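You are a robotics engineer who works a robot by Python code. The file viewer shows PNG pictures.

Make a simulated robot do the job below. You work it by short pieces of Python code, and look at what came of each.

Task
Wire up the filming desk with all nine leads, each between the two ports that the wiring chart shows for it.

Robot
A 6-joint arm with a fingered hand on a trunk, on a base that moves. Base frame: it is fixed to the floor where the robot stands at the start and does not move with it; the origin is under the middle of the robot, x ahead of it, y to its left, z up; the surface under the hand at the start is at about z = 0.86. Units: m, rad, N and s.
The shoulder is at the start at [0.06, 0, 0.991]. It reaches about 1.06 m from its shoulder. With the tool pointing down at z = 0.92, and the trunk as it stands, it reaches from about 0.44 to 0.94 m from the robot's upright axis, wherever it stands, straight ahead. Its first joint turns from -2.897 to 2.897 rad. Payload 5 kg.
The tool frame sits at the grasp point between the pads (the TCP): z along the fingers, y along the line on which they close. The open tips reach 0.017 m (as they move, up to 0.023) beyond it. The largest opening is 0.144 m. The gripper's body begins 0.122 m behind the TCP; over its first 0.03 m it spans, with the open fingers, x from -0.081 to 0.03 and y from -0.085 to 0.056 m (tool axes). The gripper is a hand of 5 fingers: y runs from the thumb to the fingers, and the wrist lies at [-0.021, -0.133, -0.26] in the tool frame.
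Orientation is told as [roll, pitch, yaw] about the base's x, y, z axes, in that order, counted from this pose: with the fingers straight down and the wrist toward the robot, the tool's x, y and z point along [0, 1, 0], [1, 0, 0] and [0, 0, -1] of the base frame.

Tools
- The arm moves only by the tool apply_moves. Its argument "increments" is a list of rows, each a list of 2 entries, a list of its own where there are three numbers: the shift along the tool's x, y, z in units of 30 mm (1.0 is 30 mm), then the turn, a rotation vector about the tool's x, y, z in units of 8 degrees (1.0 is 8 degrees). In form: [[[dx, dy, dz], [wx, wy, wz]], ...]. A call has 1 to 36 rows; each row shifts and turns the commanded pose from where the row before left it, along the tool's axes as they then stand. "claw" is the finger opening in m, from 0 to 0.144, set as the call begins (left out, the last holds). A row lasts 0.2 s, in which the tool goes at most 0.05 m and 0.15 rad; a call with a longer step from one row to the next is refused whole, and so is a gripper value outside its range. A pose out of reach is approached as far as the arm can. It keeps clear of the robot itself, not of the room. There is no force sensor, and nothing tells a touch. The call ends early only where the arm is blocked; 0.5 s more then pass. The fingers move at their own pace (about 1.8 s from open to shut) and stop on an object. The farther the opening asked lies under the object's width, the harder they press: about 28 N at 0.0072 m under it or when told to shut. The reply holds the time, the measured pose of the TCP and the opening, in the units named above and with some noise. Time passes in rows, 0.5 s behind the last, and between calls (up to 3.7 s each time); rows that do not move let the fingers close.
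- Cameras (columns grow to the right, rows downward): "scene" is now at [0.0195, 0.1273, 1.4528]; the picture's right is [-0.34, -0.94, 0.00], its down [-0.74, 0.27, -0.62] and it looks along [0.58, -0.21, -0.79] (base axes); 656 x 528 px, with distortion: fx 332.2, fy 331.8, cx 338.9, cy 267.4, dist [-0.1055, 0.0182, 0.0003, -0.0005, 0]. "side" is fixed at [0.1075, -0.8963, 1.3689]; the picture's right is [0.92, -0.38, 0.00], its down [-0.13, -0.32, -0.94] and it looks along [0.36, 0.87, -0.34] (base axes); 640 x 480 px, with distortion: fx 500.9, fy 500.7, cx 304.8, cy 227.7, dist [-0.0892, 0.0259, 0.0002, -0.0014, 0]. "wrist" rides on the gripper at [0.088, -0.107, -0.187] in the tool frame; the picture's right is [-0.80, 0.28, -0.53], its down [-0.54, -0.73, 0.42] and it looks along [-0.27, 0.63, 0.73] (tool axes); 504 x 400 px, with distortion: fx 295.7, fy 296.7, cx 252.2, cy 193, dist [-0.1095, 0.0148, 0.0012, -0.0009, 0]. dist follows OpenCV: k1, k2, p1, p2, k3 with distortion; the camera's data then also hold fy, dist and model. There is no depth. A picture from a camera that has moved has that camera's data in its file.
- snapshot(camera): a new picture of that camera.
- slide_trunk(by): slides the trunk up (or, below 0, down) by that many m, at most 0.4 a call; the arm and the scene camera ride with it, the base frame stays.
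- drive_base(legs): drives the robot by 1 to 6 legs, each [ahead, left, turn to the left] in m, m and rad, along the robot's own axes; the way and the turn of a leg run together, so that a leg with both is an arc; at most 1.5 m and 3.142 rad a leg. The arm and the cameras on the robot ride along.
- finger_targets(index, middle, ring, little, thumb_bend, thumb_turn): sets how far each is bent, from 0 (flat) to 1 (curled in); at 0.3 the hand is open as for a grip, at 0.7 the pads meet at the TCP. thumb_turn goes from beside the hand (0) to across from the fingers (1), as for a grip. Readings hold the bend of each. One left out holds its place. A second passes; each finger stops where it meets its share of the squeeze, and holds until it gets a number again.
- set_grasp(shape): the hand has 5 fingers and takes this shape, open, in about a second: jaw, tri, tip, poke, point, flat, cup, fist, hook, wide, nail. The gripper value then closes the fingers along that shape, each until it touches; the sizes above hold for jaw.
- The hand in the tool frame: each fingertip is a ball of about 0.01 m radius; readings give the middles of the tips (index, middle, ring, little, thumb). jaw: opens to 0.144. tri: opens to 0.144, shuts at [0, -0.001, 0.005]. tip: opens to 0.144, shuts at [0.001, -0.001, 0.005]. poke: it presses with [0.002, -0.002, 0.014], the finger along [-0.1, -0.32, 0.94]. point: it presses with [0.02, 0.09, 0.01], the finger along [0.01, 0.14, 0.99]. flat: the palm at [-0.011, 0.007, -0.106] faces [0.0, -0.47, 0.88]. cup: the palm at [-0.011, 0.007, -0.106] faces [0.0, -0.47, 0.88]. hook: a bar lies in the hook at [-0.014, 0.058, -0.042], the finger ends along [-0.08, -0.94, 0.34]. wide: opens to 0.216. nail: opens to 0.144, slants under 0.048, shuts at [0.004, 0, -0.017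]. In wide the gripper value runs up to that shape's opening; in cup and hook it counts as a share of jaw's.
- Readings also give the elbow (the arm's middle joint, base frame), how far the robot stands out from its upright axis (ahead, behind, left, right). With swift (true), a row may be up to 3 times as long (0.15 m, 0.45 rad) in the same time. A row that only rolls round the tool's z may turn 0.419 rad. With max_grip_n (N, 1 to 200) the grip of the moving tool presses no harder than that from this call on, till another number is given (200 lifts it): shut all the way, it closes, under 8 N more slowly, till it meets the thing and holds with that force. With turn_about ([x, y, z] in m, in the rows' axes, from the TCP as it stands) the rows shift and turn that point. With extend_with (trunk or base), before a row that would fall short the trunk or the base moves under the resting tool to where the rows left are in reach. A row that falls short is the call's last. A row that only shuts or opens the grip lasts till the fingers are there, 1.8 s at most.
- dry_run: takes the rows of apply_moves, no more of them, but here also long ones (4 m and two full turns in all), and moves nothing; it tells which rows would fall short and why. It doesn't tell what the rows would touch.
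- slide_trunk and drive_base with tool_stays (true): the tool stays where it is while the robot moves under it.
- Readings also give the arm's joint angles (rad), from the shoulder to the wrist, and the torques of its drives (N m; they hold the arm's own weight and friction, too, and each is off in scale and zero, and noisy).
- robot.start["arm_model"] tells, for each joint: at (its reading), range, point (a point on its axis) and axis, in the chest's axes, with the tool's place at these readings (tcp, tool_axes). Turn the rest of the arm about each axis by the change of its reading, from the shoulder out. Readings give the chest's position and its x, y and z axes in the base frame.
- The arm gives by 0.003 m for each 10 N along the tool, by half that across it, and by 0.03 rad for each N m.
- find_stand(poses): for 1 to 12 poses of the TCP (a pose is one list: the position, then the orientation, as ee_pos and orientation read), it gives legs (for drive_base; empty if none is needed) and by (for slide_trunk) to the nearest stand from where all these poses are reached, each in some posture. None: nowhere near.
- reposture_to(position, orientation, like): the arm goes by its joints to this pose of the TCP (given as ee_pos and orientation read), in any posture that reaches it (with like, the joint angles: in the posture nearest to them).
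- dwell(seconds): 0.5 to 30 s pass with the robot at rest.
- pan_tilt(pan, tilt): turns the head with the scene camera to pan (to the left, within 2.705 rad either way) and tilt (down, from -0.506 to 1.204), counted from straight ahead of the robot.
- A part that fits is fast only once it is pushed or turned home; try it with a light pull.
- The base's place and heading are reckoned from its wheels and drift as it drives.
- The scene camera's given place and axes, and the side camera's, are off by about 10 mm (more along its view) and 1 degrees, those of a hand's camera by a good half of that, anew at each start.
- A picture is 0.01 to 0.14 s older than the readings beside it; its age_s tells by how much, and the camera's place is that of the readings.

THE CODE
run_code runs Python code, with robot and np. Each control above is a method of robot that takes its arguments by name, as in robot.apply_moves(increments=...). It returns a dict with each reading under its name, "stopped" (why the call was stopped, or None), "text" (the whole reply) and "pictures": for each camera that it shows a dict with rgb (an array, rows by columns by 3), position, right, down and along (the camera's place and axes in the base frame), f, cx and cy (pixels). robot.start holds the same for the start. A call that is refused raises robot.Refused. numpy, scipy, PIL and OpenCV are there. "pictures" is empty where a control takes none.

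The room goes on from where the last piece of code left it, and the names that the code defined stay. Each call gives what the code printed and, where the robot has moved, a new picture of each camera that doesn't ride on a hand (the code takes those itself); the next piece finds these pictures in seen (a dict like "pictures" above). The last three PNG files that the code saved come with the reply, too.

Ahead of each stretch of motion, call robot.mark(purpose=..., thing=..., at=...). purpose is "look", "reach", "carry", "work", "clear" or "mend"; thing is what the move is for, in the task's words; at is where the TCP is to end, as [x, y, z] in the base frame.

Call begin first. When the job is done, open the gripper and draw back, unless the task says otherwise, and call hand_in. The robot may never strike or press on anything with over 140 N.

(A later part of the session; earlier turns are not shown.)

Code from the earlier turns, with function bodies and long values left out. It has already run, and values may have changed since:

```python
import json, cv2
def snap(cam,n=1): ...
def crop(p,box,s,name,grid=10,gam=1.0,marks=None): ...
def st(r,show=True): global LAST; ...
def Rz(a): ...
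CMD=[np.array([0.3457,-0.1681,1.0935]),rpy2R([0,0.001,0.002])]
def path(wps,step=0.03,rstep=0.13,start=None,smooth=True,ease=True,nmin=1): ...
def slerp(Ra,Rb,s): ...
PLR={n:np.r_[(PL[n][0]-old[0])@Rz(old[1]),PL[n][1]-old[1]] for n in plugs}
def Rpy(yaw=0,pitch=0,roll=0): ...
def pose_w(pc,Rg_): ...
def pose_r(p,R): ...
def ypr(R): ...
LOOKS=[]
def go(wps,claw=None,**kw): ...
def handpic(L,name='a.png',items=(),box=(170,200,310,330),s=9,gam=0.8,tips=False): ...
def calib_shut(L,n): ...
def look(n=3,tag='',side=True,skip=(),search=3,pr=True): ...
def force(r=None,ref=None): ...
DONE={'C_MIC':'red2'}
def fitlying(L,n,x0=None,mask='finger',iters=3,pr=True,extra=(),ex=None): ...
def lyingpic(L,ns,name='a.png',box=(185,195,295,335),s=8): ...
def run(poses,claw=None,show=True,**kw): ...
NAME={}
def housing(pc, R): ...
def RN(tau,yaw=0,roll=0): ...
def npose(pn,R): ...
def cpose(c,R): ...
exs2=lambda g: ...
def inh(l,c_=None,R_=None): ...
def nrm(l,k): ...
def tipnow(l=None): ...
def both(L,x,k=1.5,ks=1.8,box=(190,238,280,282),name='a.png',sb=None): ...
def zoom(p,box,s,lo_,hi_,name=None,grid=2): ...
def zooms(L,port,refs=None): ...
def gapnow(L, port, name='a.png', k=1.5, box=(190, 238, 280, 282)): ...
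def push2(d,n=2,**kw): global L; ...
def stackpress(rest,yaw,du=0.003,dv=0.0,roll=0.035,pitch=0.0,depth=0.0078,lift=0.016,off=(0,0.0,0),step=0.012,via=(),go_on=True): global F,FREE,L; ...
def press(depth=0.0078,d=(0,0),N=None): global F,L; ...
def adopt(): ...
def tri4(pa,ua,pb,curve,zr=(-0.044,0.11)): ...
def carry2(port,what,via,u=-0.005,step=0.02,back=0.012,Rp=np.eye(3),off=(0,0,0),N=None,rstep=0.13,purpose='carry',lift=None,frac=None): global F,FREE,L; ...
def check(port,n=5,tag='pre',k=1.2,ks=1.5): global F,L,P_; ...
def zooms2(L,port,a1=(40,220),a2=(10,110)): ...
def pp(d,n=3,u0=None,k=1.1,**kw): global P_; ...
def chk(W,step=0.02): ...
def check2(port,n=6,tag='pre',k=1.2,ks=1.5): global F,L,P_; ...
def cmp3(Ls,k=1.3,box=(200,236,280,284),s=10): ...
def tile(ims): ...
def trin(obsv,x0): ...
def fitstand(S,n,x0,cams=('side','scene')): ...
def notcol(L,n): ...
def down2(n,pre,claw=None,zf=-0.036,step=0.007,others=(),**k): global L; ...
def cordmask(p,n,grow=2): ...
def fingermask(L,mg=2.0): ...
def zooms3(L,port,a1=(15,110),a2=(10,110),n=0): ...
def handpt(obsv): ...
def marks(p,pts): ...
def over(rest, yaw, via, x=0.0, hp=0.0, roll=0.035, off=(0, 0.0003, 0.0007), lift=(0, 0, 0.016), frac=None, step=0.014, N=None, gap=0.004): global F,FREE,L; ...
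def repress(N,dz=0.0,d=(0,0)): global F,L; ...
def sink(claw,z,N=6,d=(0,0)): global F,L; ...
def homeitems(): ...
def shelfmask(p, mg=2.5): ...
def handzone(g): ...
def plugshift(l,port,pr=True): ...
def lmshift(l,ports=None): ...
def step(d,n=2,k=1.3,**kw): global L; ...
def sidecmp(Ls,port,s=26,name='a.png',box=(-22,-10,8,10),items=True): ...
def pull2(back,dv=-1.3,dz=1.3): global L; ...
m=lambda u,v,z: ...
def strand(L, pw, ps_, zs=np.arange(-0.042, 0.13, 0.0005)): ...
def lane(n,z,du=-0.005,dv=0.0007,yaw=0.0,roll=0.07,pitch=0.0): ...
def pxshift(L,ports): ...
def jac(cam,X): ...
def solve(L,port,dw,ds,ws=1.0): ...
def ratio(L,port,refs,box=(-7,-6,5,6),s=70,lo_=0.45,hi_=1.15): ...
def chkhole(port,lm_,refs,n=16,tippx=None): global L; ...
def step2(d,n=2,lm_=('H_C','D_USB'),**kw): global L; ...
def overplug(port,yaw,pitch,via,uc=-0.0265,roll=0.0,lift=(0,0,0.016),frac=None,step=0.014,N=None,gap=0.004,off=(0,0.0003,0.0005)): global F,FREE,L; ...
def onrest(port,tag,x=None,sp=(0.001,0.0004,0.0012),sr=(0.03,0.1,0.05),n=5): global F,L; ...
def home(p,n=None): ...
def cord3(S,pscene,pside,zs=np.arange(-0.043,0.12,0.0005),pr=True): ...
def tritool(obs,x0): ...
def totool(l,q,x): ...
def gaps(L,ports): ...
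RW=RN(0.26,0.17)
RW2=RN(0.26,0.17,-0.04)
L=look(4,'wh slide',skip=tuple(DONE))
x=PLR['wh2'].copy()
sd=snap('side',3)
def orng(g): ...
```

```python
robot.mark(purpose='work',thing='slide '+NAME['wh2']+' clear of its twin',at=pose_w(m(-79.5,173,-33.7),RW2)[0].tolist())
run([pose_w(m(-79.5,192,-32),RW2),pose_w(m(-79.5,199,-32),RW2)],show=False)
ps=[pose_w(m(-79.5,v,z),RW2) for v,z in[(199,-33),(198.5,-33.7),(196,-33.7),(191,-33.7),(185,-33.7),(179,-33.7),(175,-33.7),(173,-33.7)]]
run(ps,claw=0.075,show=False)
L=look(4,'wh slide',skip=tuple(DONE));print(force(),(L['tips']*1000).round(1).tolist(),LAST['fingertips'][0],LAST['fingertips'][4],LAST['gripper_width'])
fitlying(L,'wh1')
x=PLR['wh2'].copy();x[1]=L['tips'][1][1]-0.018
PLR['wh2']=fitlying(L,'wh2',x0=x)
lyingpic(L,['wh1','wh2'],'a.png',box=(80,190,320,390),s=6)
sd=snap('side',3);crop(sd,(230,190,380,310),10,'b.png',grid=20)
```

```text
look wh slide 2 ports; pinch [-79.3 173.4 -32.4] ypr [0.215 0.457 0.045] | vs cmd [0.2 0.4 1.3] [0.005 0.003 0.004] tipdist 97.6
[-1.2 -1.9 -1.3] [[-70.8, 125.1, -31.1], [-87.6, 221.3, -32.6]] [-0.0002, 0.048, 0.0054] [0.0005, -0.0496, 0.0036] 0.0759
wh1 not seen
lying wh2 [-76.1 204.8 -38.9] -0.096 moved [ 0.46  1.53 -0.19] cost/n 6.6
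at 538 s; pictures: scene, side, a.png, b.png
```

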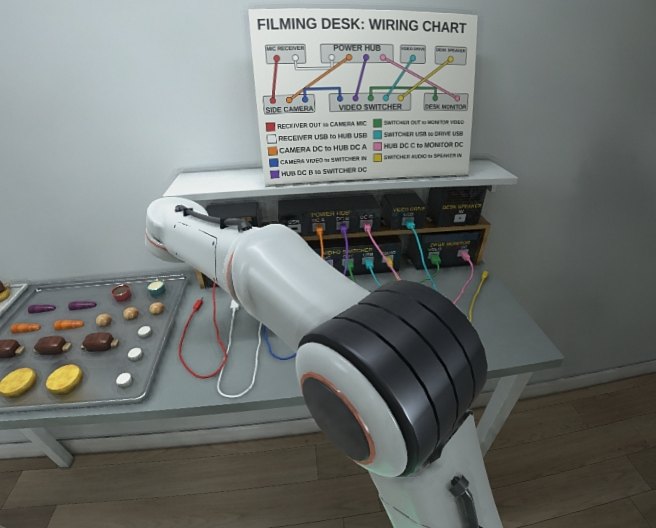

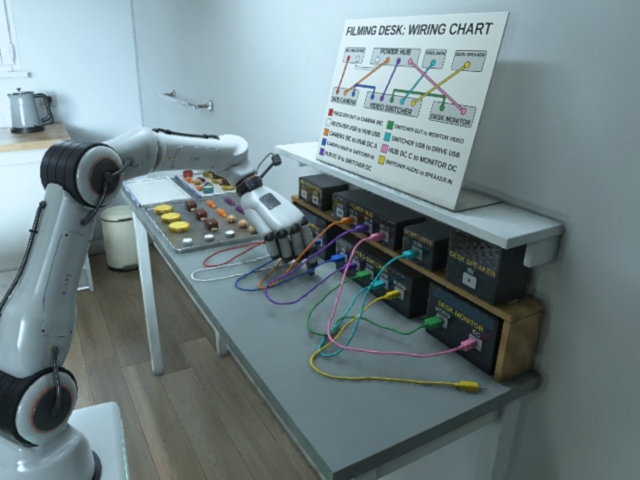

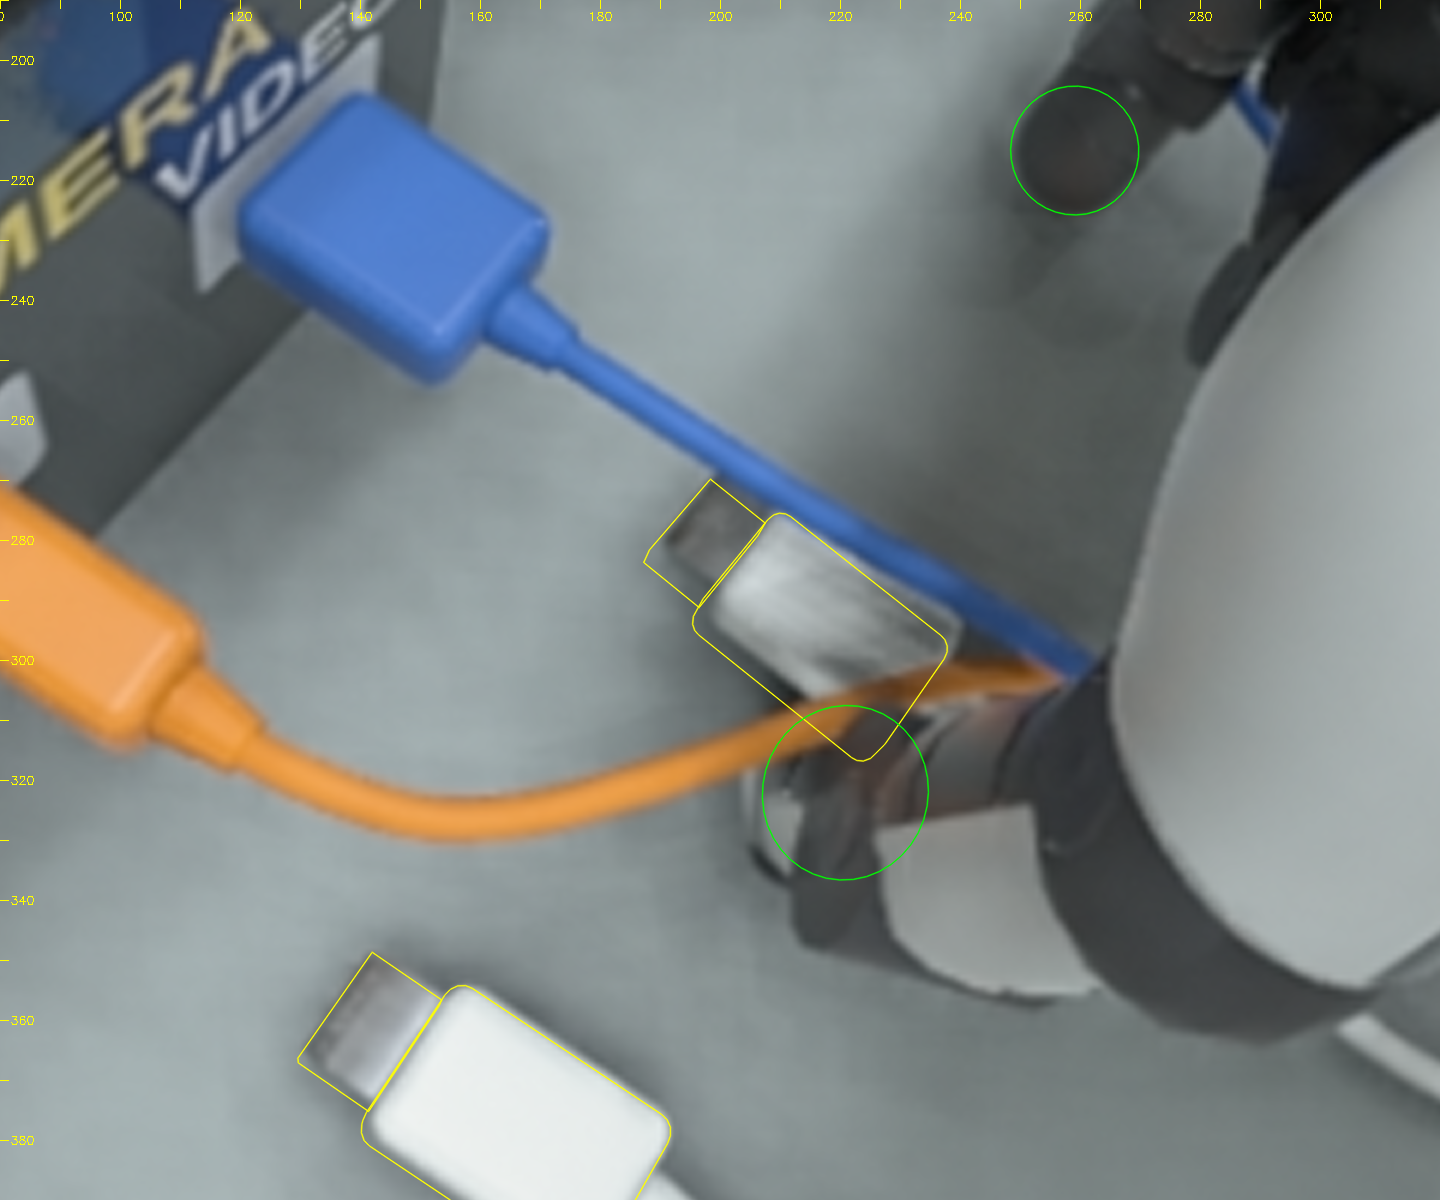

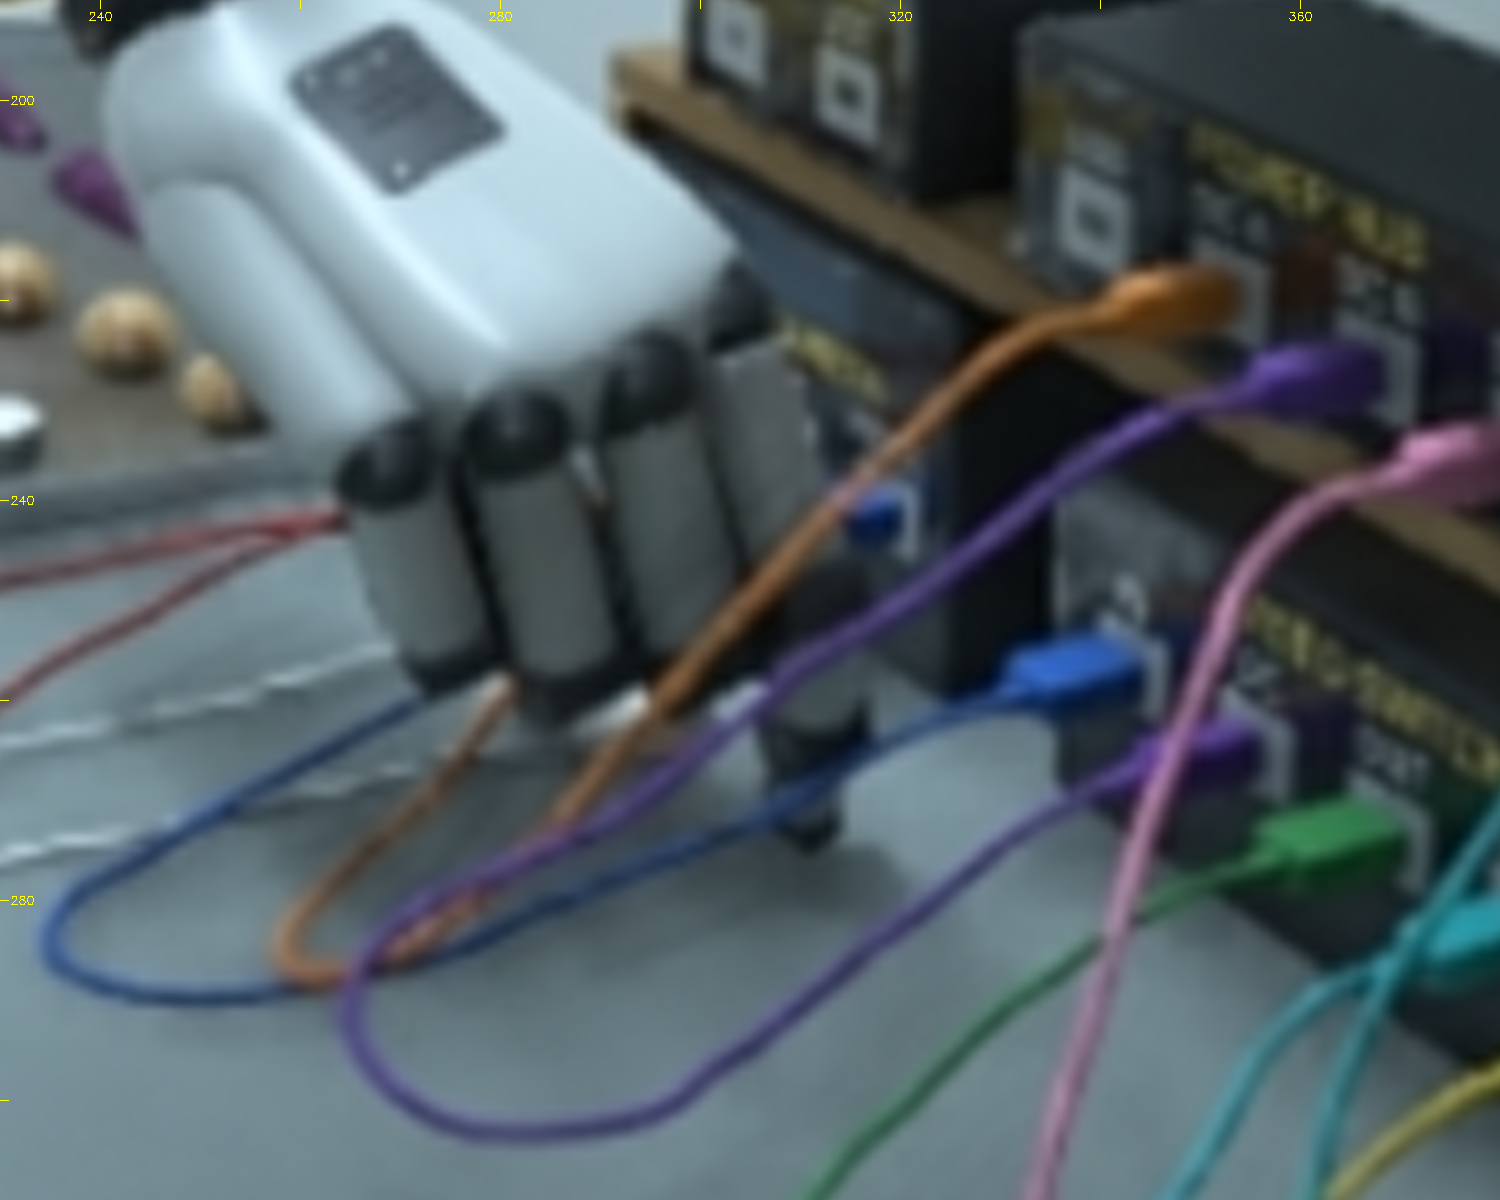

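```python
PLR['wh2']=np.array([-0.077,0.2022,-0.0389,-0.05])
RW3=RN(0.26,0.10,0.0)
H=npose(m(-80,202,-22),RW3);print(H[0],housing(*H))
robot.mark(purpose='reach',thing=NAME['wh2'],at=pose_w(*npose(m(-80,202,-36.6),RW3))[0].tolist())
cp,cR=pose_r(*CMD)
ps=[pose_w(m(-79,184,-32),slerp(cR,RW3,0.3)),pose_w(m(-77.5,195,-33),slerp(cR,RW3,0.6)),pose_w(H[0]+m(-1,-2,6),slerp(cR,RW3,0.9)),pose_w(*H)]
run(ps,claw=0.027,show=False)
L=look(4,'wh2 nail hover',skip=tuple(DONE));print(force(),(L['tips']*1000).round(1).tolist(),LAST['fingertips'][0],LAST['fingertips'][4],LAST['gripper_width'])
PLR['wh2']=fitlying(L,'wh2')
lyingpic(L,['wh1','wh2'],'a.png',box=(100,170,340,370),s=6)
sd=snap('side',3);crop(sd,(230,190,380,310),10,'b.png',grid=20)
```

```text
[-0.077   0.2013 -0.0445] 6.0
look wh2 nail hover 0 ports; pinch [-76.3 200.3 -43.5] ypr [0.162 0.453 0.089] | vs cmd [ 0.7 -1.   1.1] [ 0.003 -0.     0.004] tipdist 50.3
[-1.5 -0.7  0.5] [[-75.0, 176.8, -22.1], [-81.8, 226.6, -20.3]] [0.0044, 0.0224, -0.016] [0.0033, -0.0278, -0.018] 0.0283
lying wh2 [-76.2 200.8 -38.9] -0.056 moved [ 0.84 -1.41 -0.01] cost/n 7.9
at 540 s; pictures: scene, side, a.png, b.png
```

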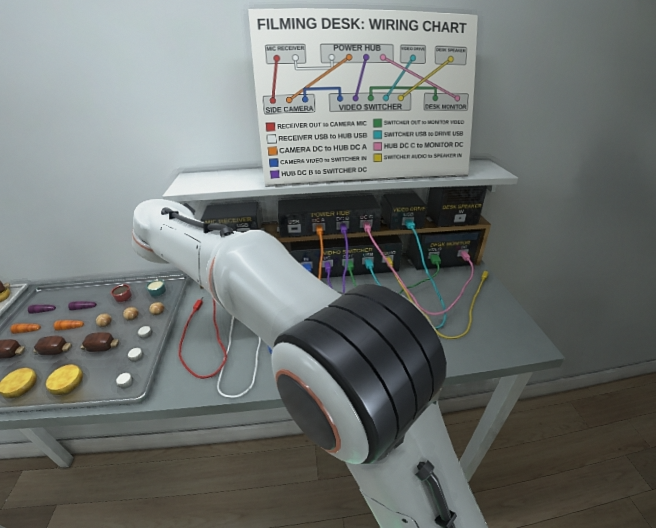

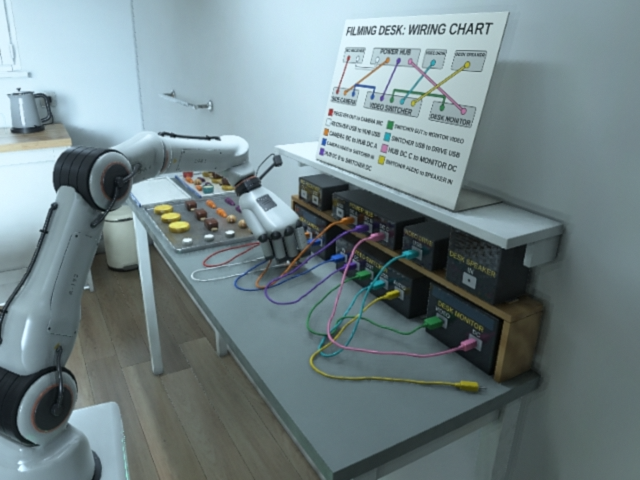

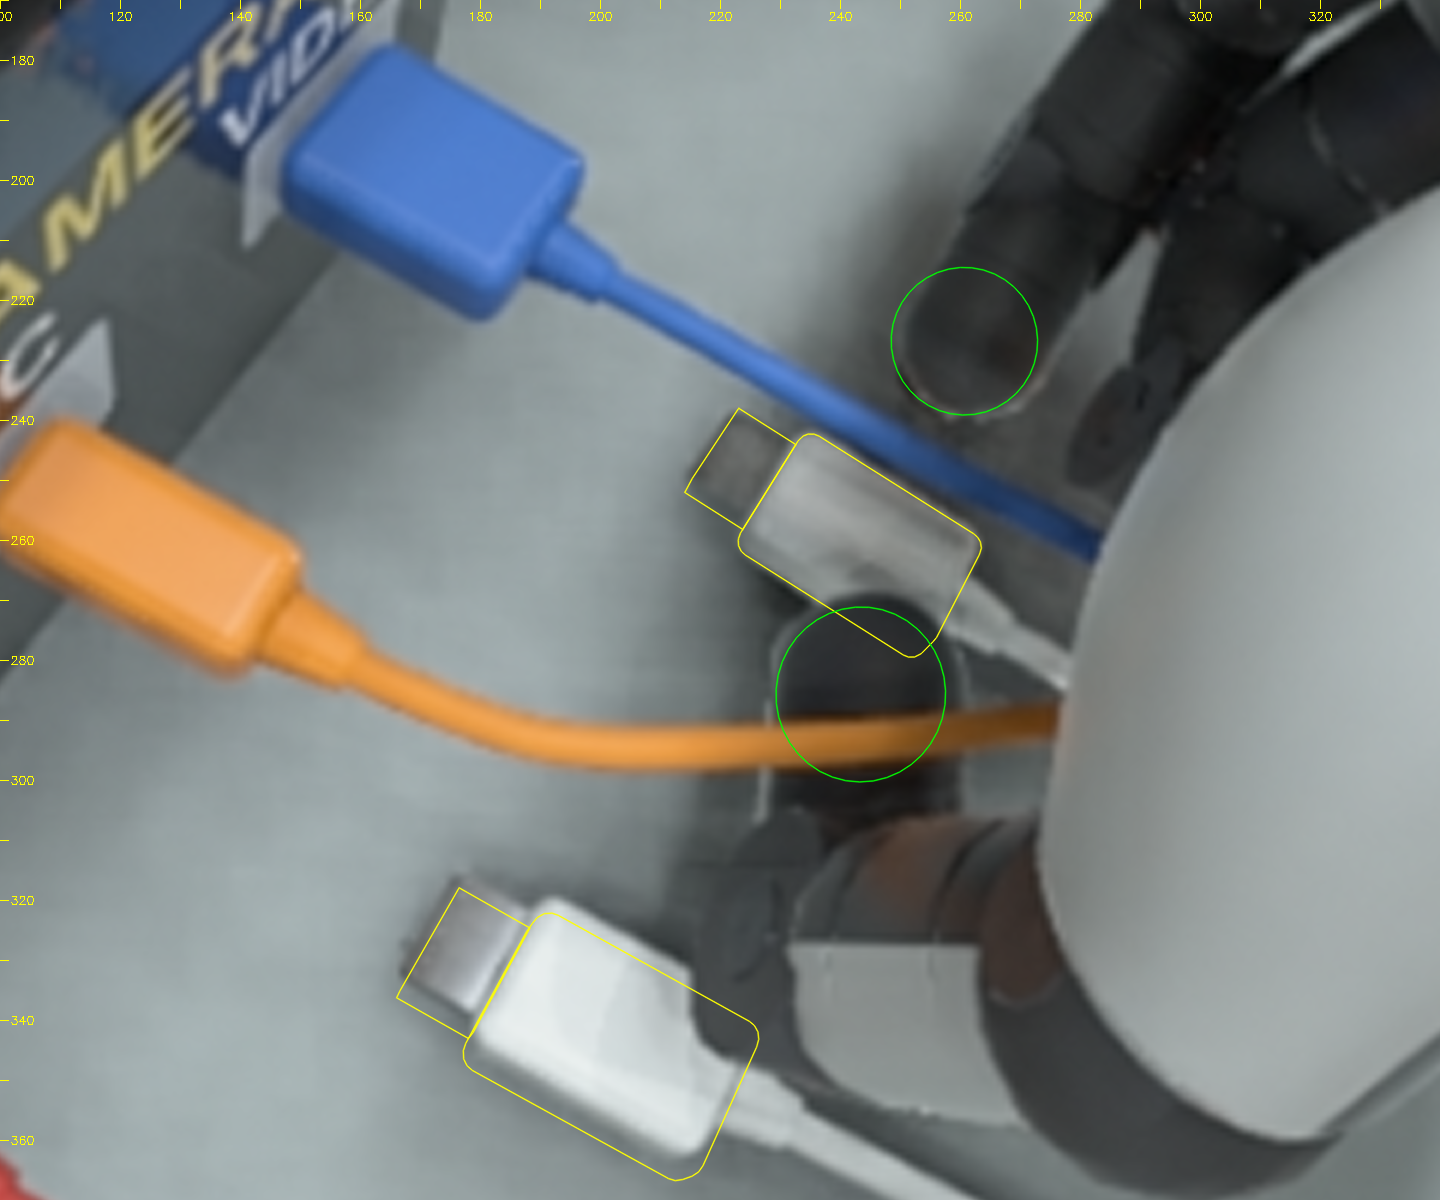

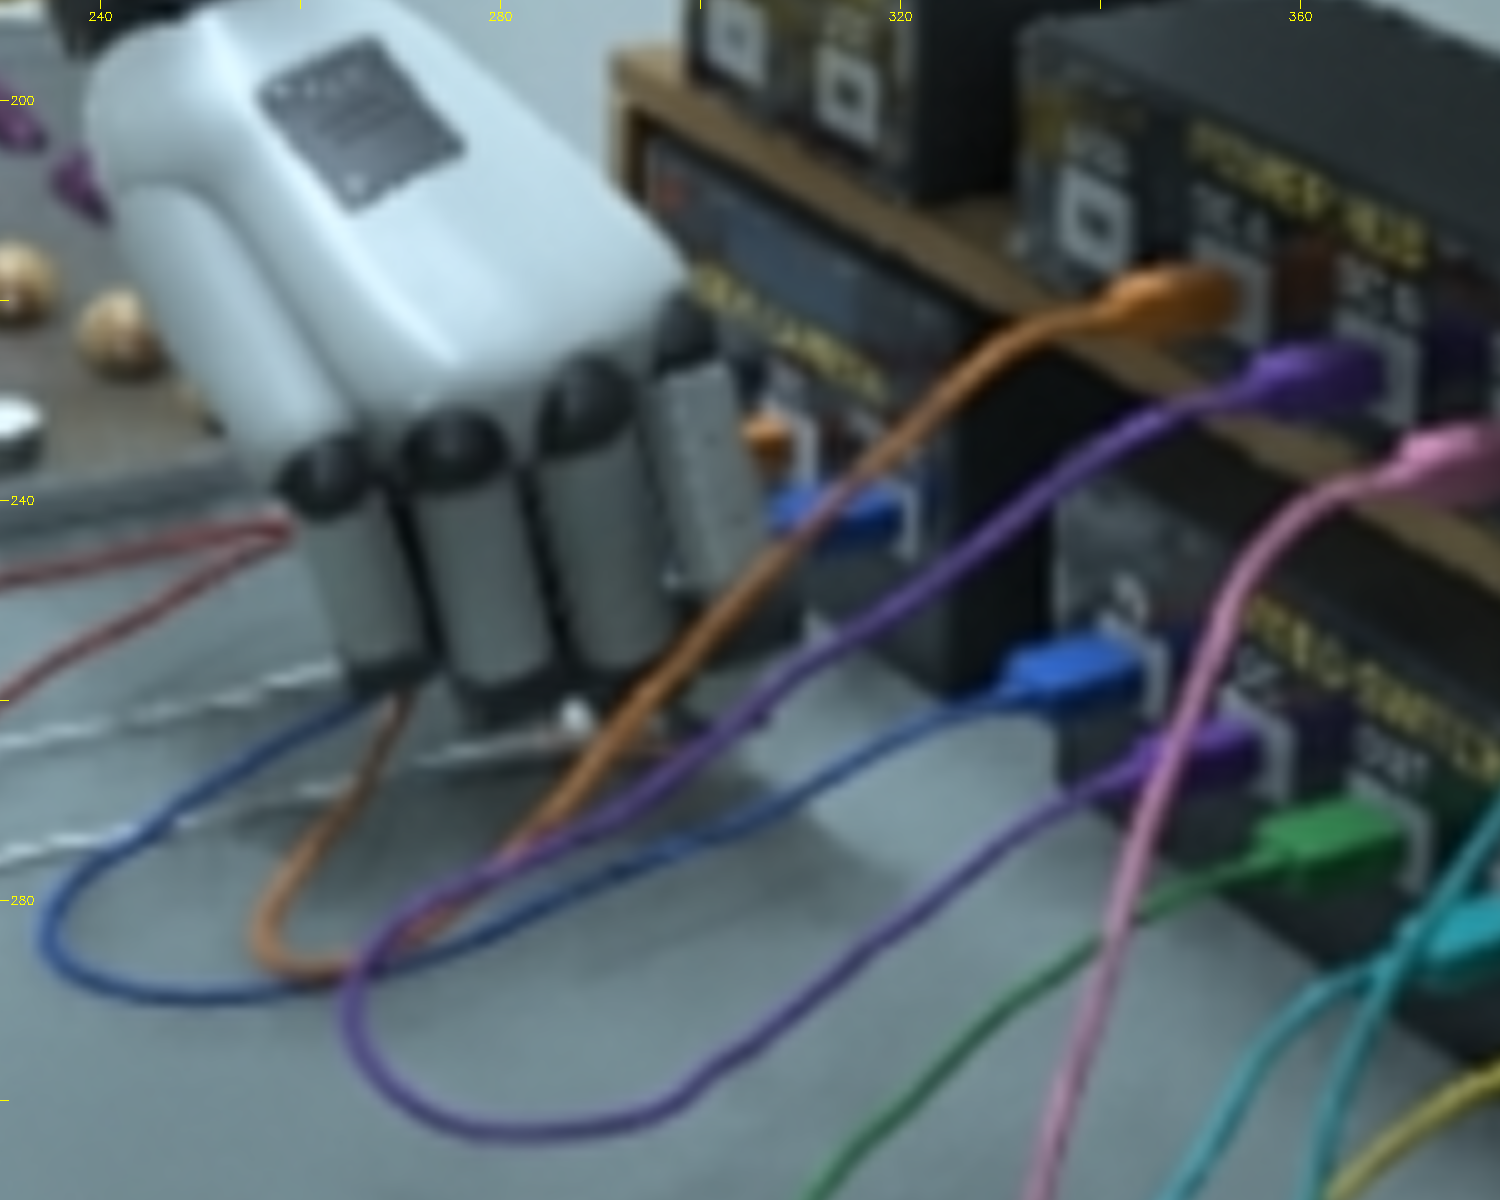

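```python
RW4=RN(0.26,0.045,-0.01)
cp,cR=pose_r(*CMD)
W=[npose(m(-81.5,201.5,-28),slerp(cR,RW4,0.6)),npose(m(-81.6,201.3,-33.5),RW4),npose(m(-81.6,201.3,-36.6),RW4)]
print([housing(*w) for w in W])
run([pose_w(*w) for w in W],show=False)
L=look(4,'wh2 nail down',skip=tuple(DONE));print(force(),(L['tips']*1000).round(1).tolist(),LAST['fingertips'][0],LAST['fingertips'][4],LAST['gripper_width'])
PLR['wh2']=fitlying(L,'wh2')
print('tips in plug frame',(((L['tips']-PLR['wh2'][:3])@Rz(PLR['wh2'][3]))*1000).round(1).tolist())
lyingpic(L,['wh1','wh2'],'a.png',box=(100,170,340,370),s=6)
```

```text
[np.float64(7.3), np.float64(10.6), np.float64(13.4)]
look wh2 nail down 0 ports; pinch [-79.3 200.  -54.6] ypr [0.105 0.45  0.085] | vs cmd [-0.7 -0.2  4.5] [ 0.003 -0.003  0.011] tipdist 49.1
[-1.6 -1.  -5.5] [[-81.1, 174.9, -33.3], [-83.4, 223.9, -31.6]] [0.0027, 0.024, -0.0164] [0.0032, -0.0251, -0.018] 0.0279
lying wh2 [-77.4 202.1 -38.9] -0.078 moved [-1.22  1.32 -0.02] cost/n 9.3
tips in plug frame [[-1.6, -27.4, 5.6], [-7.7, 21.3, 7.3]]
at 540 s; pictures: scene, side, a.png
```

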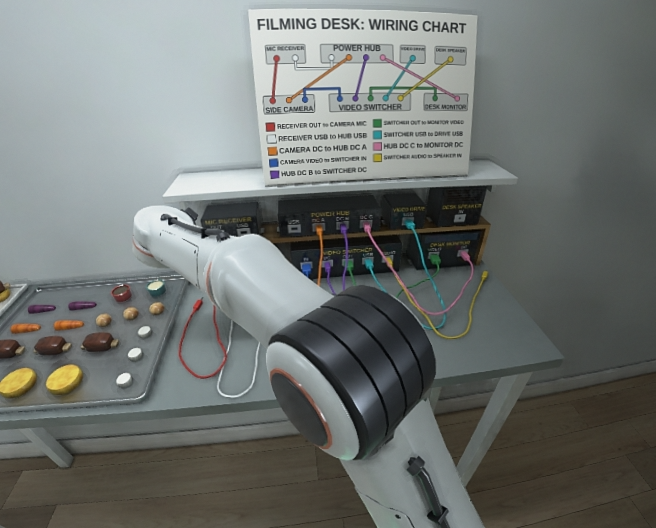

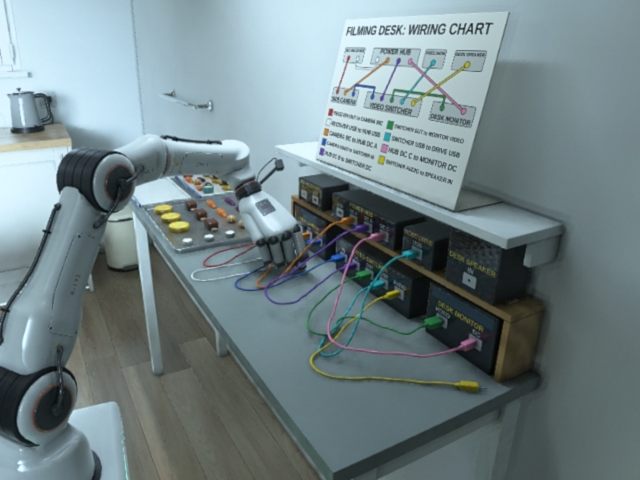

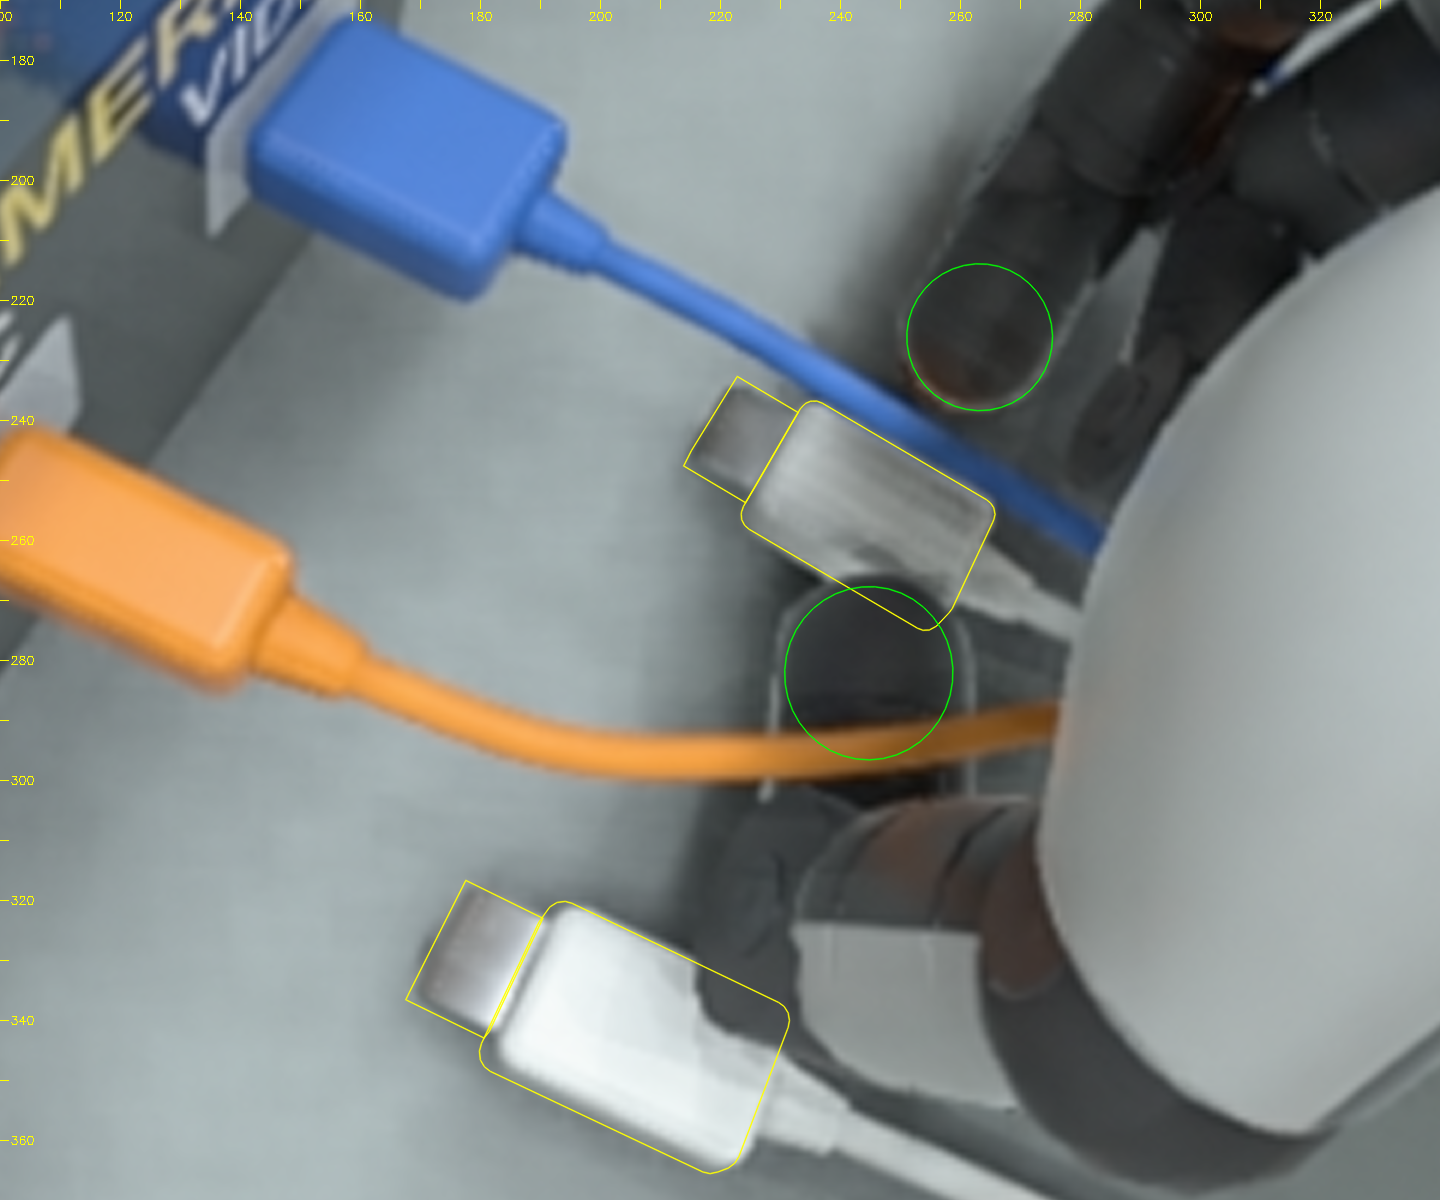

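```python
cp,cR=pose_r(*CMD)
run([pose_w(cp+m(0,1.2,0),cR)]*2,claw=0,max_grip_n=6,show=False)
L=look(4,'wh2 nail shut',skip=tuple(DONE));print(force(),(L['tips']*1000).round(1).tolist(),LAST['fingertips'][0],LAST['fingertips'][4],LAST['gripper_width'])
F=calib_shut(L,'wh2')
print('tips in plug frame',(((L['tips']-F['c'])@F['R'])*1000).round(1).tolist())
handpic(L,'a.png',items=[(F['c'],F['R'],'usb')],box=(185,205,305,305),s=10,gam=0.7,tips=True)
for l in (LOOKS if isinstance(LOOKS,list) else []):
    t=l.get('tag','')
    if t.startswith('te') : print(t,(np.array(l['tips'])*1000).round(1).tolist())
```

```text
look wh2 nail shut 0 ports; pinch [-79.3 200.4 -56.9] ypr [0.104 0.451 0.08 ] | vs cmd [-0.7 -1.   2.2] [ 0.004 -0.002  0.006] tipdist 34.5
[-3.   0.1 -0.5] [[-80.0, 183.9, -36.9], [-83.6, 218.1, -34.1]] [0.0038, 0.0156, -0.0146] [0.0026, -0.0187, -0.0179] 0.0138
fit c [-76.5 200.9 -38.9] ypr [-0.093 -0.    -0.025] TIP [-54.6 198.9 -38.9] d [ 0.9 -1.1  0. ] [-0.015 -0.    -0.025] [-1.4 -1.8 -0.1] cost 133.2 sd [0.12 0.15 0.05 0.01 0.   0.03]
in hand [-5.3  1.5 17.4] [-0.18  -0.458 -0.018]
tips in plug frame [[-1.9, -17.3, 1.6], [-8.7, 16.3, 5.2]]
te1 hover [[-48.2, -199.1, -19.7], [-47.8, -153.6, -18.0]]
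te1 slid [[-50.6, -169.6, -33.2], [-53.6, -125.5, -31.2]]
te1 open [[-61.9, -171.5, -34.1], [-70.2, -131.4, -31.5]]
te1 shut [[-62.2, -167.7, -35.4], [-69.3, -134.5, -32.4]]
te1 over twin [[-74.7, -200.9, -24.3], [-74.8, -183.7, -23.4]]
te1 open [[-61.9, -173.8, -33.5], [-71.6, -135.4, -32.6]]
te1 shut [[-64.3, -167.2, -33.2], [-69.0, -137.7, -31.9]]
te1 lifted [[-61.1, -167.1, -21.9], [-69.6, -143.4, -21.4]]
te1 slid [[-66.1, -132.3, -33.3], [-80.8, -95.5, -32.3]]
te1 nail wide [[-28.1, -181.8, 4.0], [-125.6, -52.0, 5.1]]
te1 nail hover [[-56.7, -141.4, -19.1], [-89.7, -101.6, -17.4]]
te1 nail open [[-56.9, -138.6, -37.8], [-88.0, -101.4, -35.0]]
te1 nail open [[-58.4, -138.7, -38.9], [-88.8, -100.8, -35.7]]
te1 nail shut [[-62.9, -132.3, -37.3], [-86.1, -103.3, -34.6]]
te1 nail lifted [[-64.5, -131.5, -17.3], [-87.2, -104.6, -16.0]]
te1 nail open [[-63.8, -135.9, -37.7], [-94.3, -105.1, -34.9]]
te1 nail shut [[-65.0, -129.0, -37.2], [-91.9, -106.0, -35.1]]
te1 at lip [[-33.3, -98.5, 48.4], [-36.6, -63.3, 50.5]]
te1 levelled [[-23.9, -93.4, 67.9], [-27.0, -68.3, 69.9]]
te2 hover wide [[-50.3, -201.9, -22.6], [-46.9, -98.8, -1.5]]
te2 side [[-48.3, -215.8, -31.7], [-45.2, -113.3, -11.2]]
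te2 swept [[-55.0, -178.4, -33.6], [-51.1, -74.2, -12.5]]
te1 nail hover [[-36.9, -123.4, -20.0], [-63.4, -81.6, -19.4]]
te1 nail open [[-35.1, -122.6, -36.6], [-60.6, -80.4, -35.5]]
te1 nail shut [[-38.4, -115.3, -38.3], [-58.2, -85.7, -36.5]]
te1 over te2 [[-66.5, -180.7, -24.4], [-76.0, -146.5, -24.0]]
te1 on te2 [[-67.9, -179.5, -27.0], [-77.0, -146.4, -26.3]]
te1 let go [[-67.7, -188.6, -30.3], [-78.9, -140.4, -26.7]]
te1 let go [[-67.7, -188.6, -30.3], [-78.9, -140.4, -26.8]]
te1 tip wide [[-63.8, -246.0, 4.4], [-82.2, -86.3, 3.4]]
te1 tip open [[-67.7, -195.2, -26.1], [-66.2, -144.6, -27.5]]
te1 tip shut [[-65.1, -186.5, -27.9], [-66.6, -154.3, -28.7]]
te1 pre [[-30.6, -67.2, 0.3], [-31.9, -35.9, -0.6]]
te1 feed [[-24.8, -65.5, 0.1], [-26.0, -34.2, -0.3]]
te1 push [[-22.3, -66.5, 0.5], [-25.8, -34.7, 0.3]]
te1 push [[-19.4, -66.0, -0.0], [-23.1, -34.5, -0.8]]
te1 push [[-15.1, -65.7, 0.0], [-17.1, -34.4, 0.2]]
te1 pull [[-16.5, -65.7, 0.1], [-18.7, -34.4, 0.2]]
te2 nail wide [[-64.5, -257.2, 12.2], [-120.1, -106.6, 13.3]]
te2 nail hover [[-59.5, -199.4, -31.3], [-70.5, -151.3, -28.0]]
te2 nail open [[-56.5, -184.5, -38.0], [-67.2, -136.4, -34.1]]
te2 nail shut [[-54.0, -177.4, -35.4], [-63.2, -142.5, -34.1]]
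te2 over pi1 [[-78.6, -240.5, -20.1], [-88.9, -207.3, -18.5]]
te2 on pi1 [[-78.3, -240.8, -24.3], [-88.3, -207.5, -22.6]]
te2 let go [[-76.9, -247.7, -24.5], [-90.7, -202.5, -22.2]]
te2 nudged [[-76.0, -249.5, -22.9], [-90.3, -203.8, -20.8]]
te2 tip wide [[-111.8, -296.0, 13.3], [-60.4, -145.6, 10.6]]
te2 tip open [[-82.1, -245.5, -24.5], [-63.9, -196.4, -27.8]]
te2 tip shut [[-78.9, -236.7, -25.4], [-68.2, -206.6, -28.6]]
te2 pre [[-32.9, -154.6, 101.1], [-35.4, -123.7, 99.1]]
te2 pre2 [[-32.9, -154.6, 101.1], [-35.4, -123.7, 99.1]]
te2 feed [[-29.4, -156.9, 100.8], [-30.8, -125.9, 98.8]]
te2 feed [[-27.1, -157.6, 101.7], [-31.7, -128.8, 96.8]]
te2 swung [[-27.1, -157.6, 101.7], [-31.7, -128.8, 96.8]]
te2 backed [[-32.9, -157.2, 102.2], [-30.6, -126.5, 100.2]]
te2 backed [[-32.9, -157.3, 102.1], [-30.6, -126.5, 100.2]]
te2 feed [[-29.0, -155.7, 102.1], [-28.0, -124.7, 100.1]]
te2 feed [[-27.0, -154.1, 102.5], [-29.1, -123.5, 99.8]]
te2 feed [[-26.2, -154.9, 103.1], [-28.2, -124.3, 100.3]]
te2 feed [[-23.7, -155.1, 104.8], [-27.8, -124.8, 101.1]]
te2 feed [[-24.7, -153.8, 104.1], [-24.0, -122.8, 101.5]]
te2 push [[-20.3, -154.6, 103.3], [-20.7, -123.5, 101.7]]
te2 push [[-19.3, -155.7, 103.5], [-20.2, -124.0, 101.5]]
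te2 push [[-18.2, -155.3, 104.0], [-20.3, -125.3, 100.2]]
te2 pull [[-20.4, -155.6, 102.3], [-21.3, -124.2, 100.6]]
at 541 s; pictures: scene, side, a.png
```

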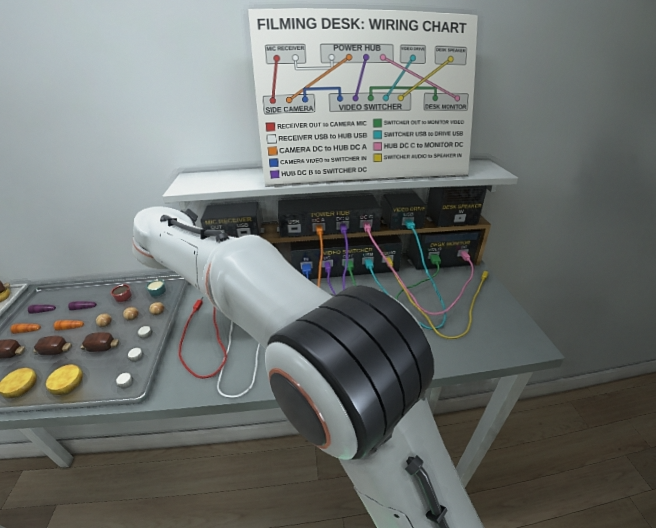

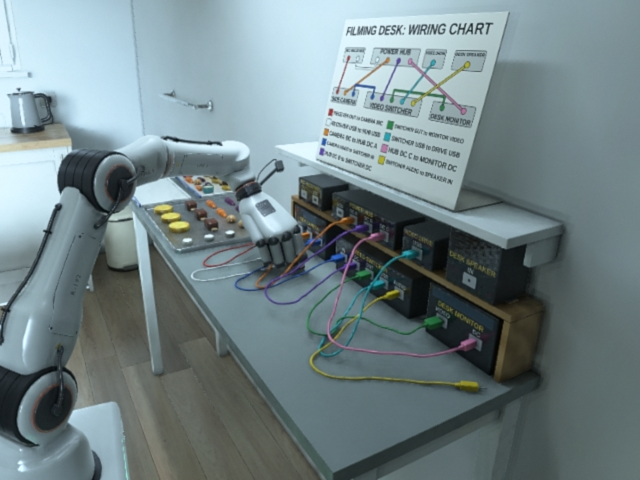

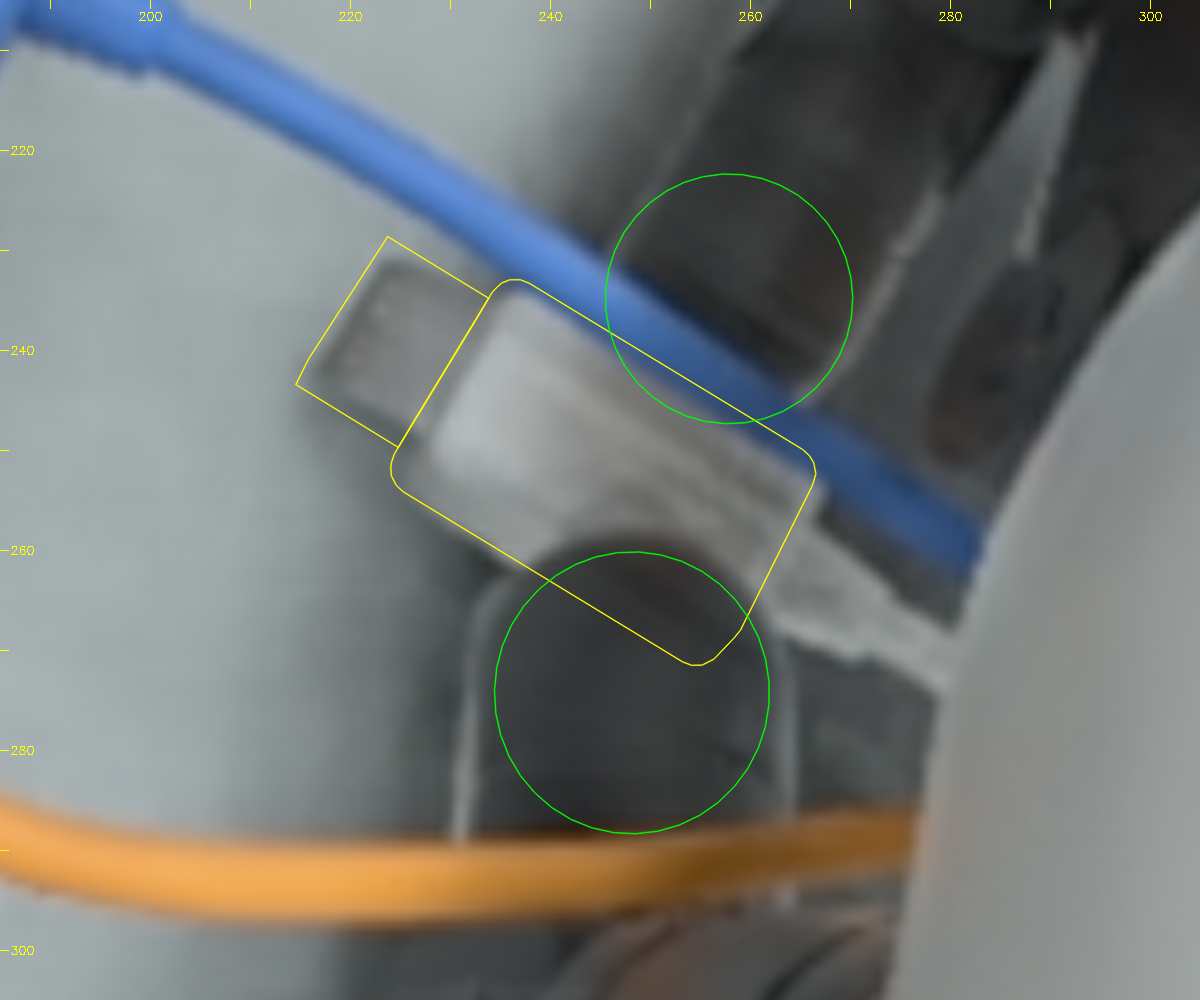

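```python
cp,cR=pose_r(*CMD)
ZS=-0.0389+0.0088
Rp_=Rpy(0.02,0,-0.025)
c_=np.r_[PLR['wh1'][:2]+[0,0.0005],ZS+0.004]
H=cpose(c_,Rp_);print(H[0],ypr(H[1]),housing(*H))
robot.mark(purpose='carry',thing=NAME['wh2']+' (rest it on its twin for a deeper grip)',at=pose_w(*cpose(c_-[0,0,0.004],Rp_))[0].tolist())
fs=[pose_w(cp+m(0,0,z),slerp(cR,H[1],f)) for z,f in[(4,0.0),(10,0.15)]]
W=[(np.r_[cp[0],cp[1]+0.004,H[0][2]+0.003],slerp(cR,H[1],0.5)),(H[0]+m(0,-20,3),H[1]),H]
ps=fs+path([pose_w(*w) for w in W],step=0.013,start=fs[-1]);print(len(ps),min(housing(*pose_r(*p)) for p in ps))
assert min(housing(*pose_r(*p)) for p in ps)>2.5
run(ps,show=False)
L=look(4,'wh2 over wh1',skip=tuple(DONE));print(force(),(L['tips']*1000).round(1).tolist(),LAST['gripper_width'])
x=inh(L);print((x[0]*1000).round(1),ypr(x[1]))
handpic(L,'a.png',items=[x,(PLR['wh1'][:3],Rz(PLR['wh1'][3]),'usb')],box=(100,150,340,350),s=6,gam=0.8,tips=True)
sd=snap('side',3);crop(sd,(210,190,360,310),10,'b.png',grid=20)
```

```text
[-0.0789  0.2675 -0.0441] [0.2171 0.4517 0.0801] 16.2
9 6.3
look wh2 over wh1 1 ports; pinch [-77.9 266.4 -44.4] ypr [0.224 0.452 0.086] | vs cmd [ 1.  -1.2 -0.3] [0.004 0.002 0.005] tipdist 34.5
[-1.6  0.2  1.3] [[-77.2, 249.5, -23.8], [-84.1, 283.2, -21.5]] 0.0126
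[-75.  267.  -26.4] [ 0.0245  0.0016 -0.02  ]
at 544 s; pictures: scene, side, a.png, b.png
```

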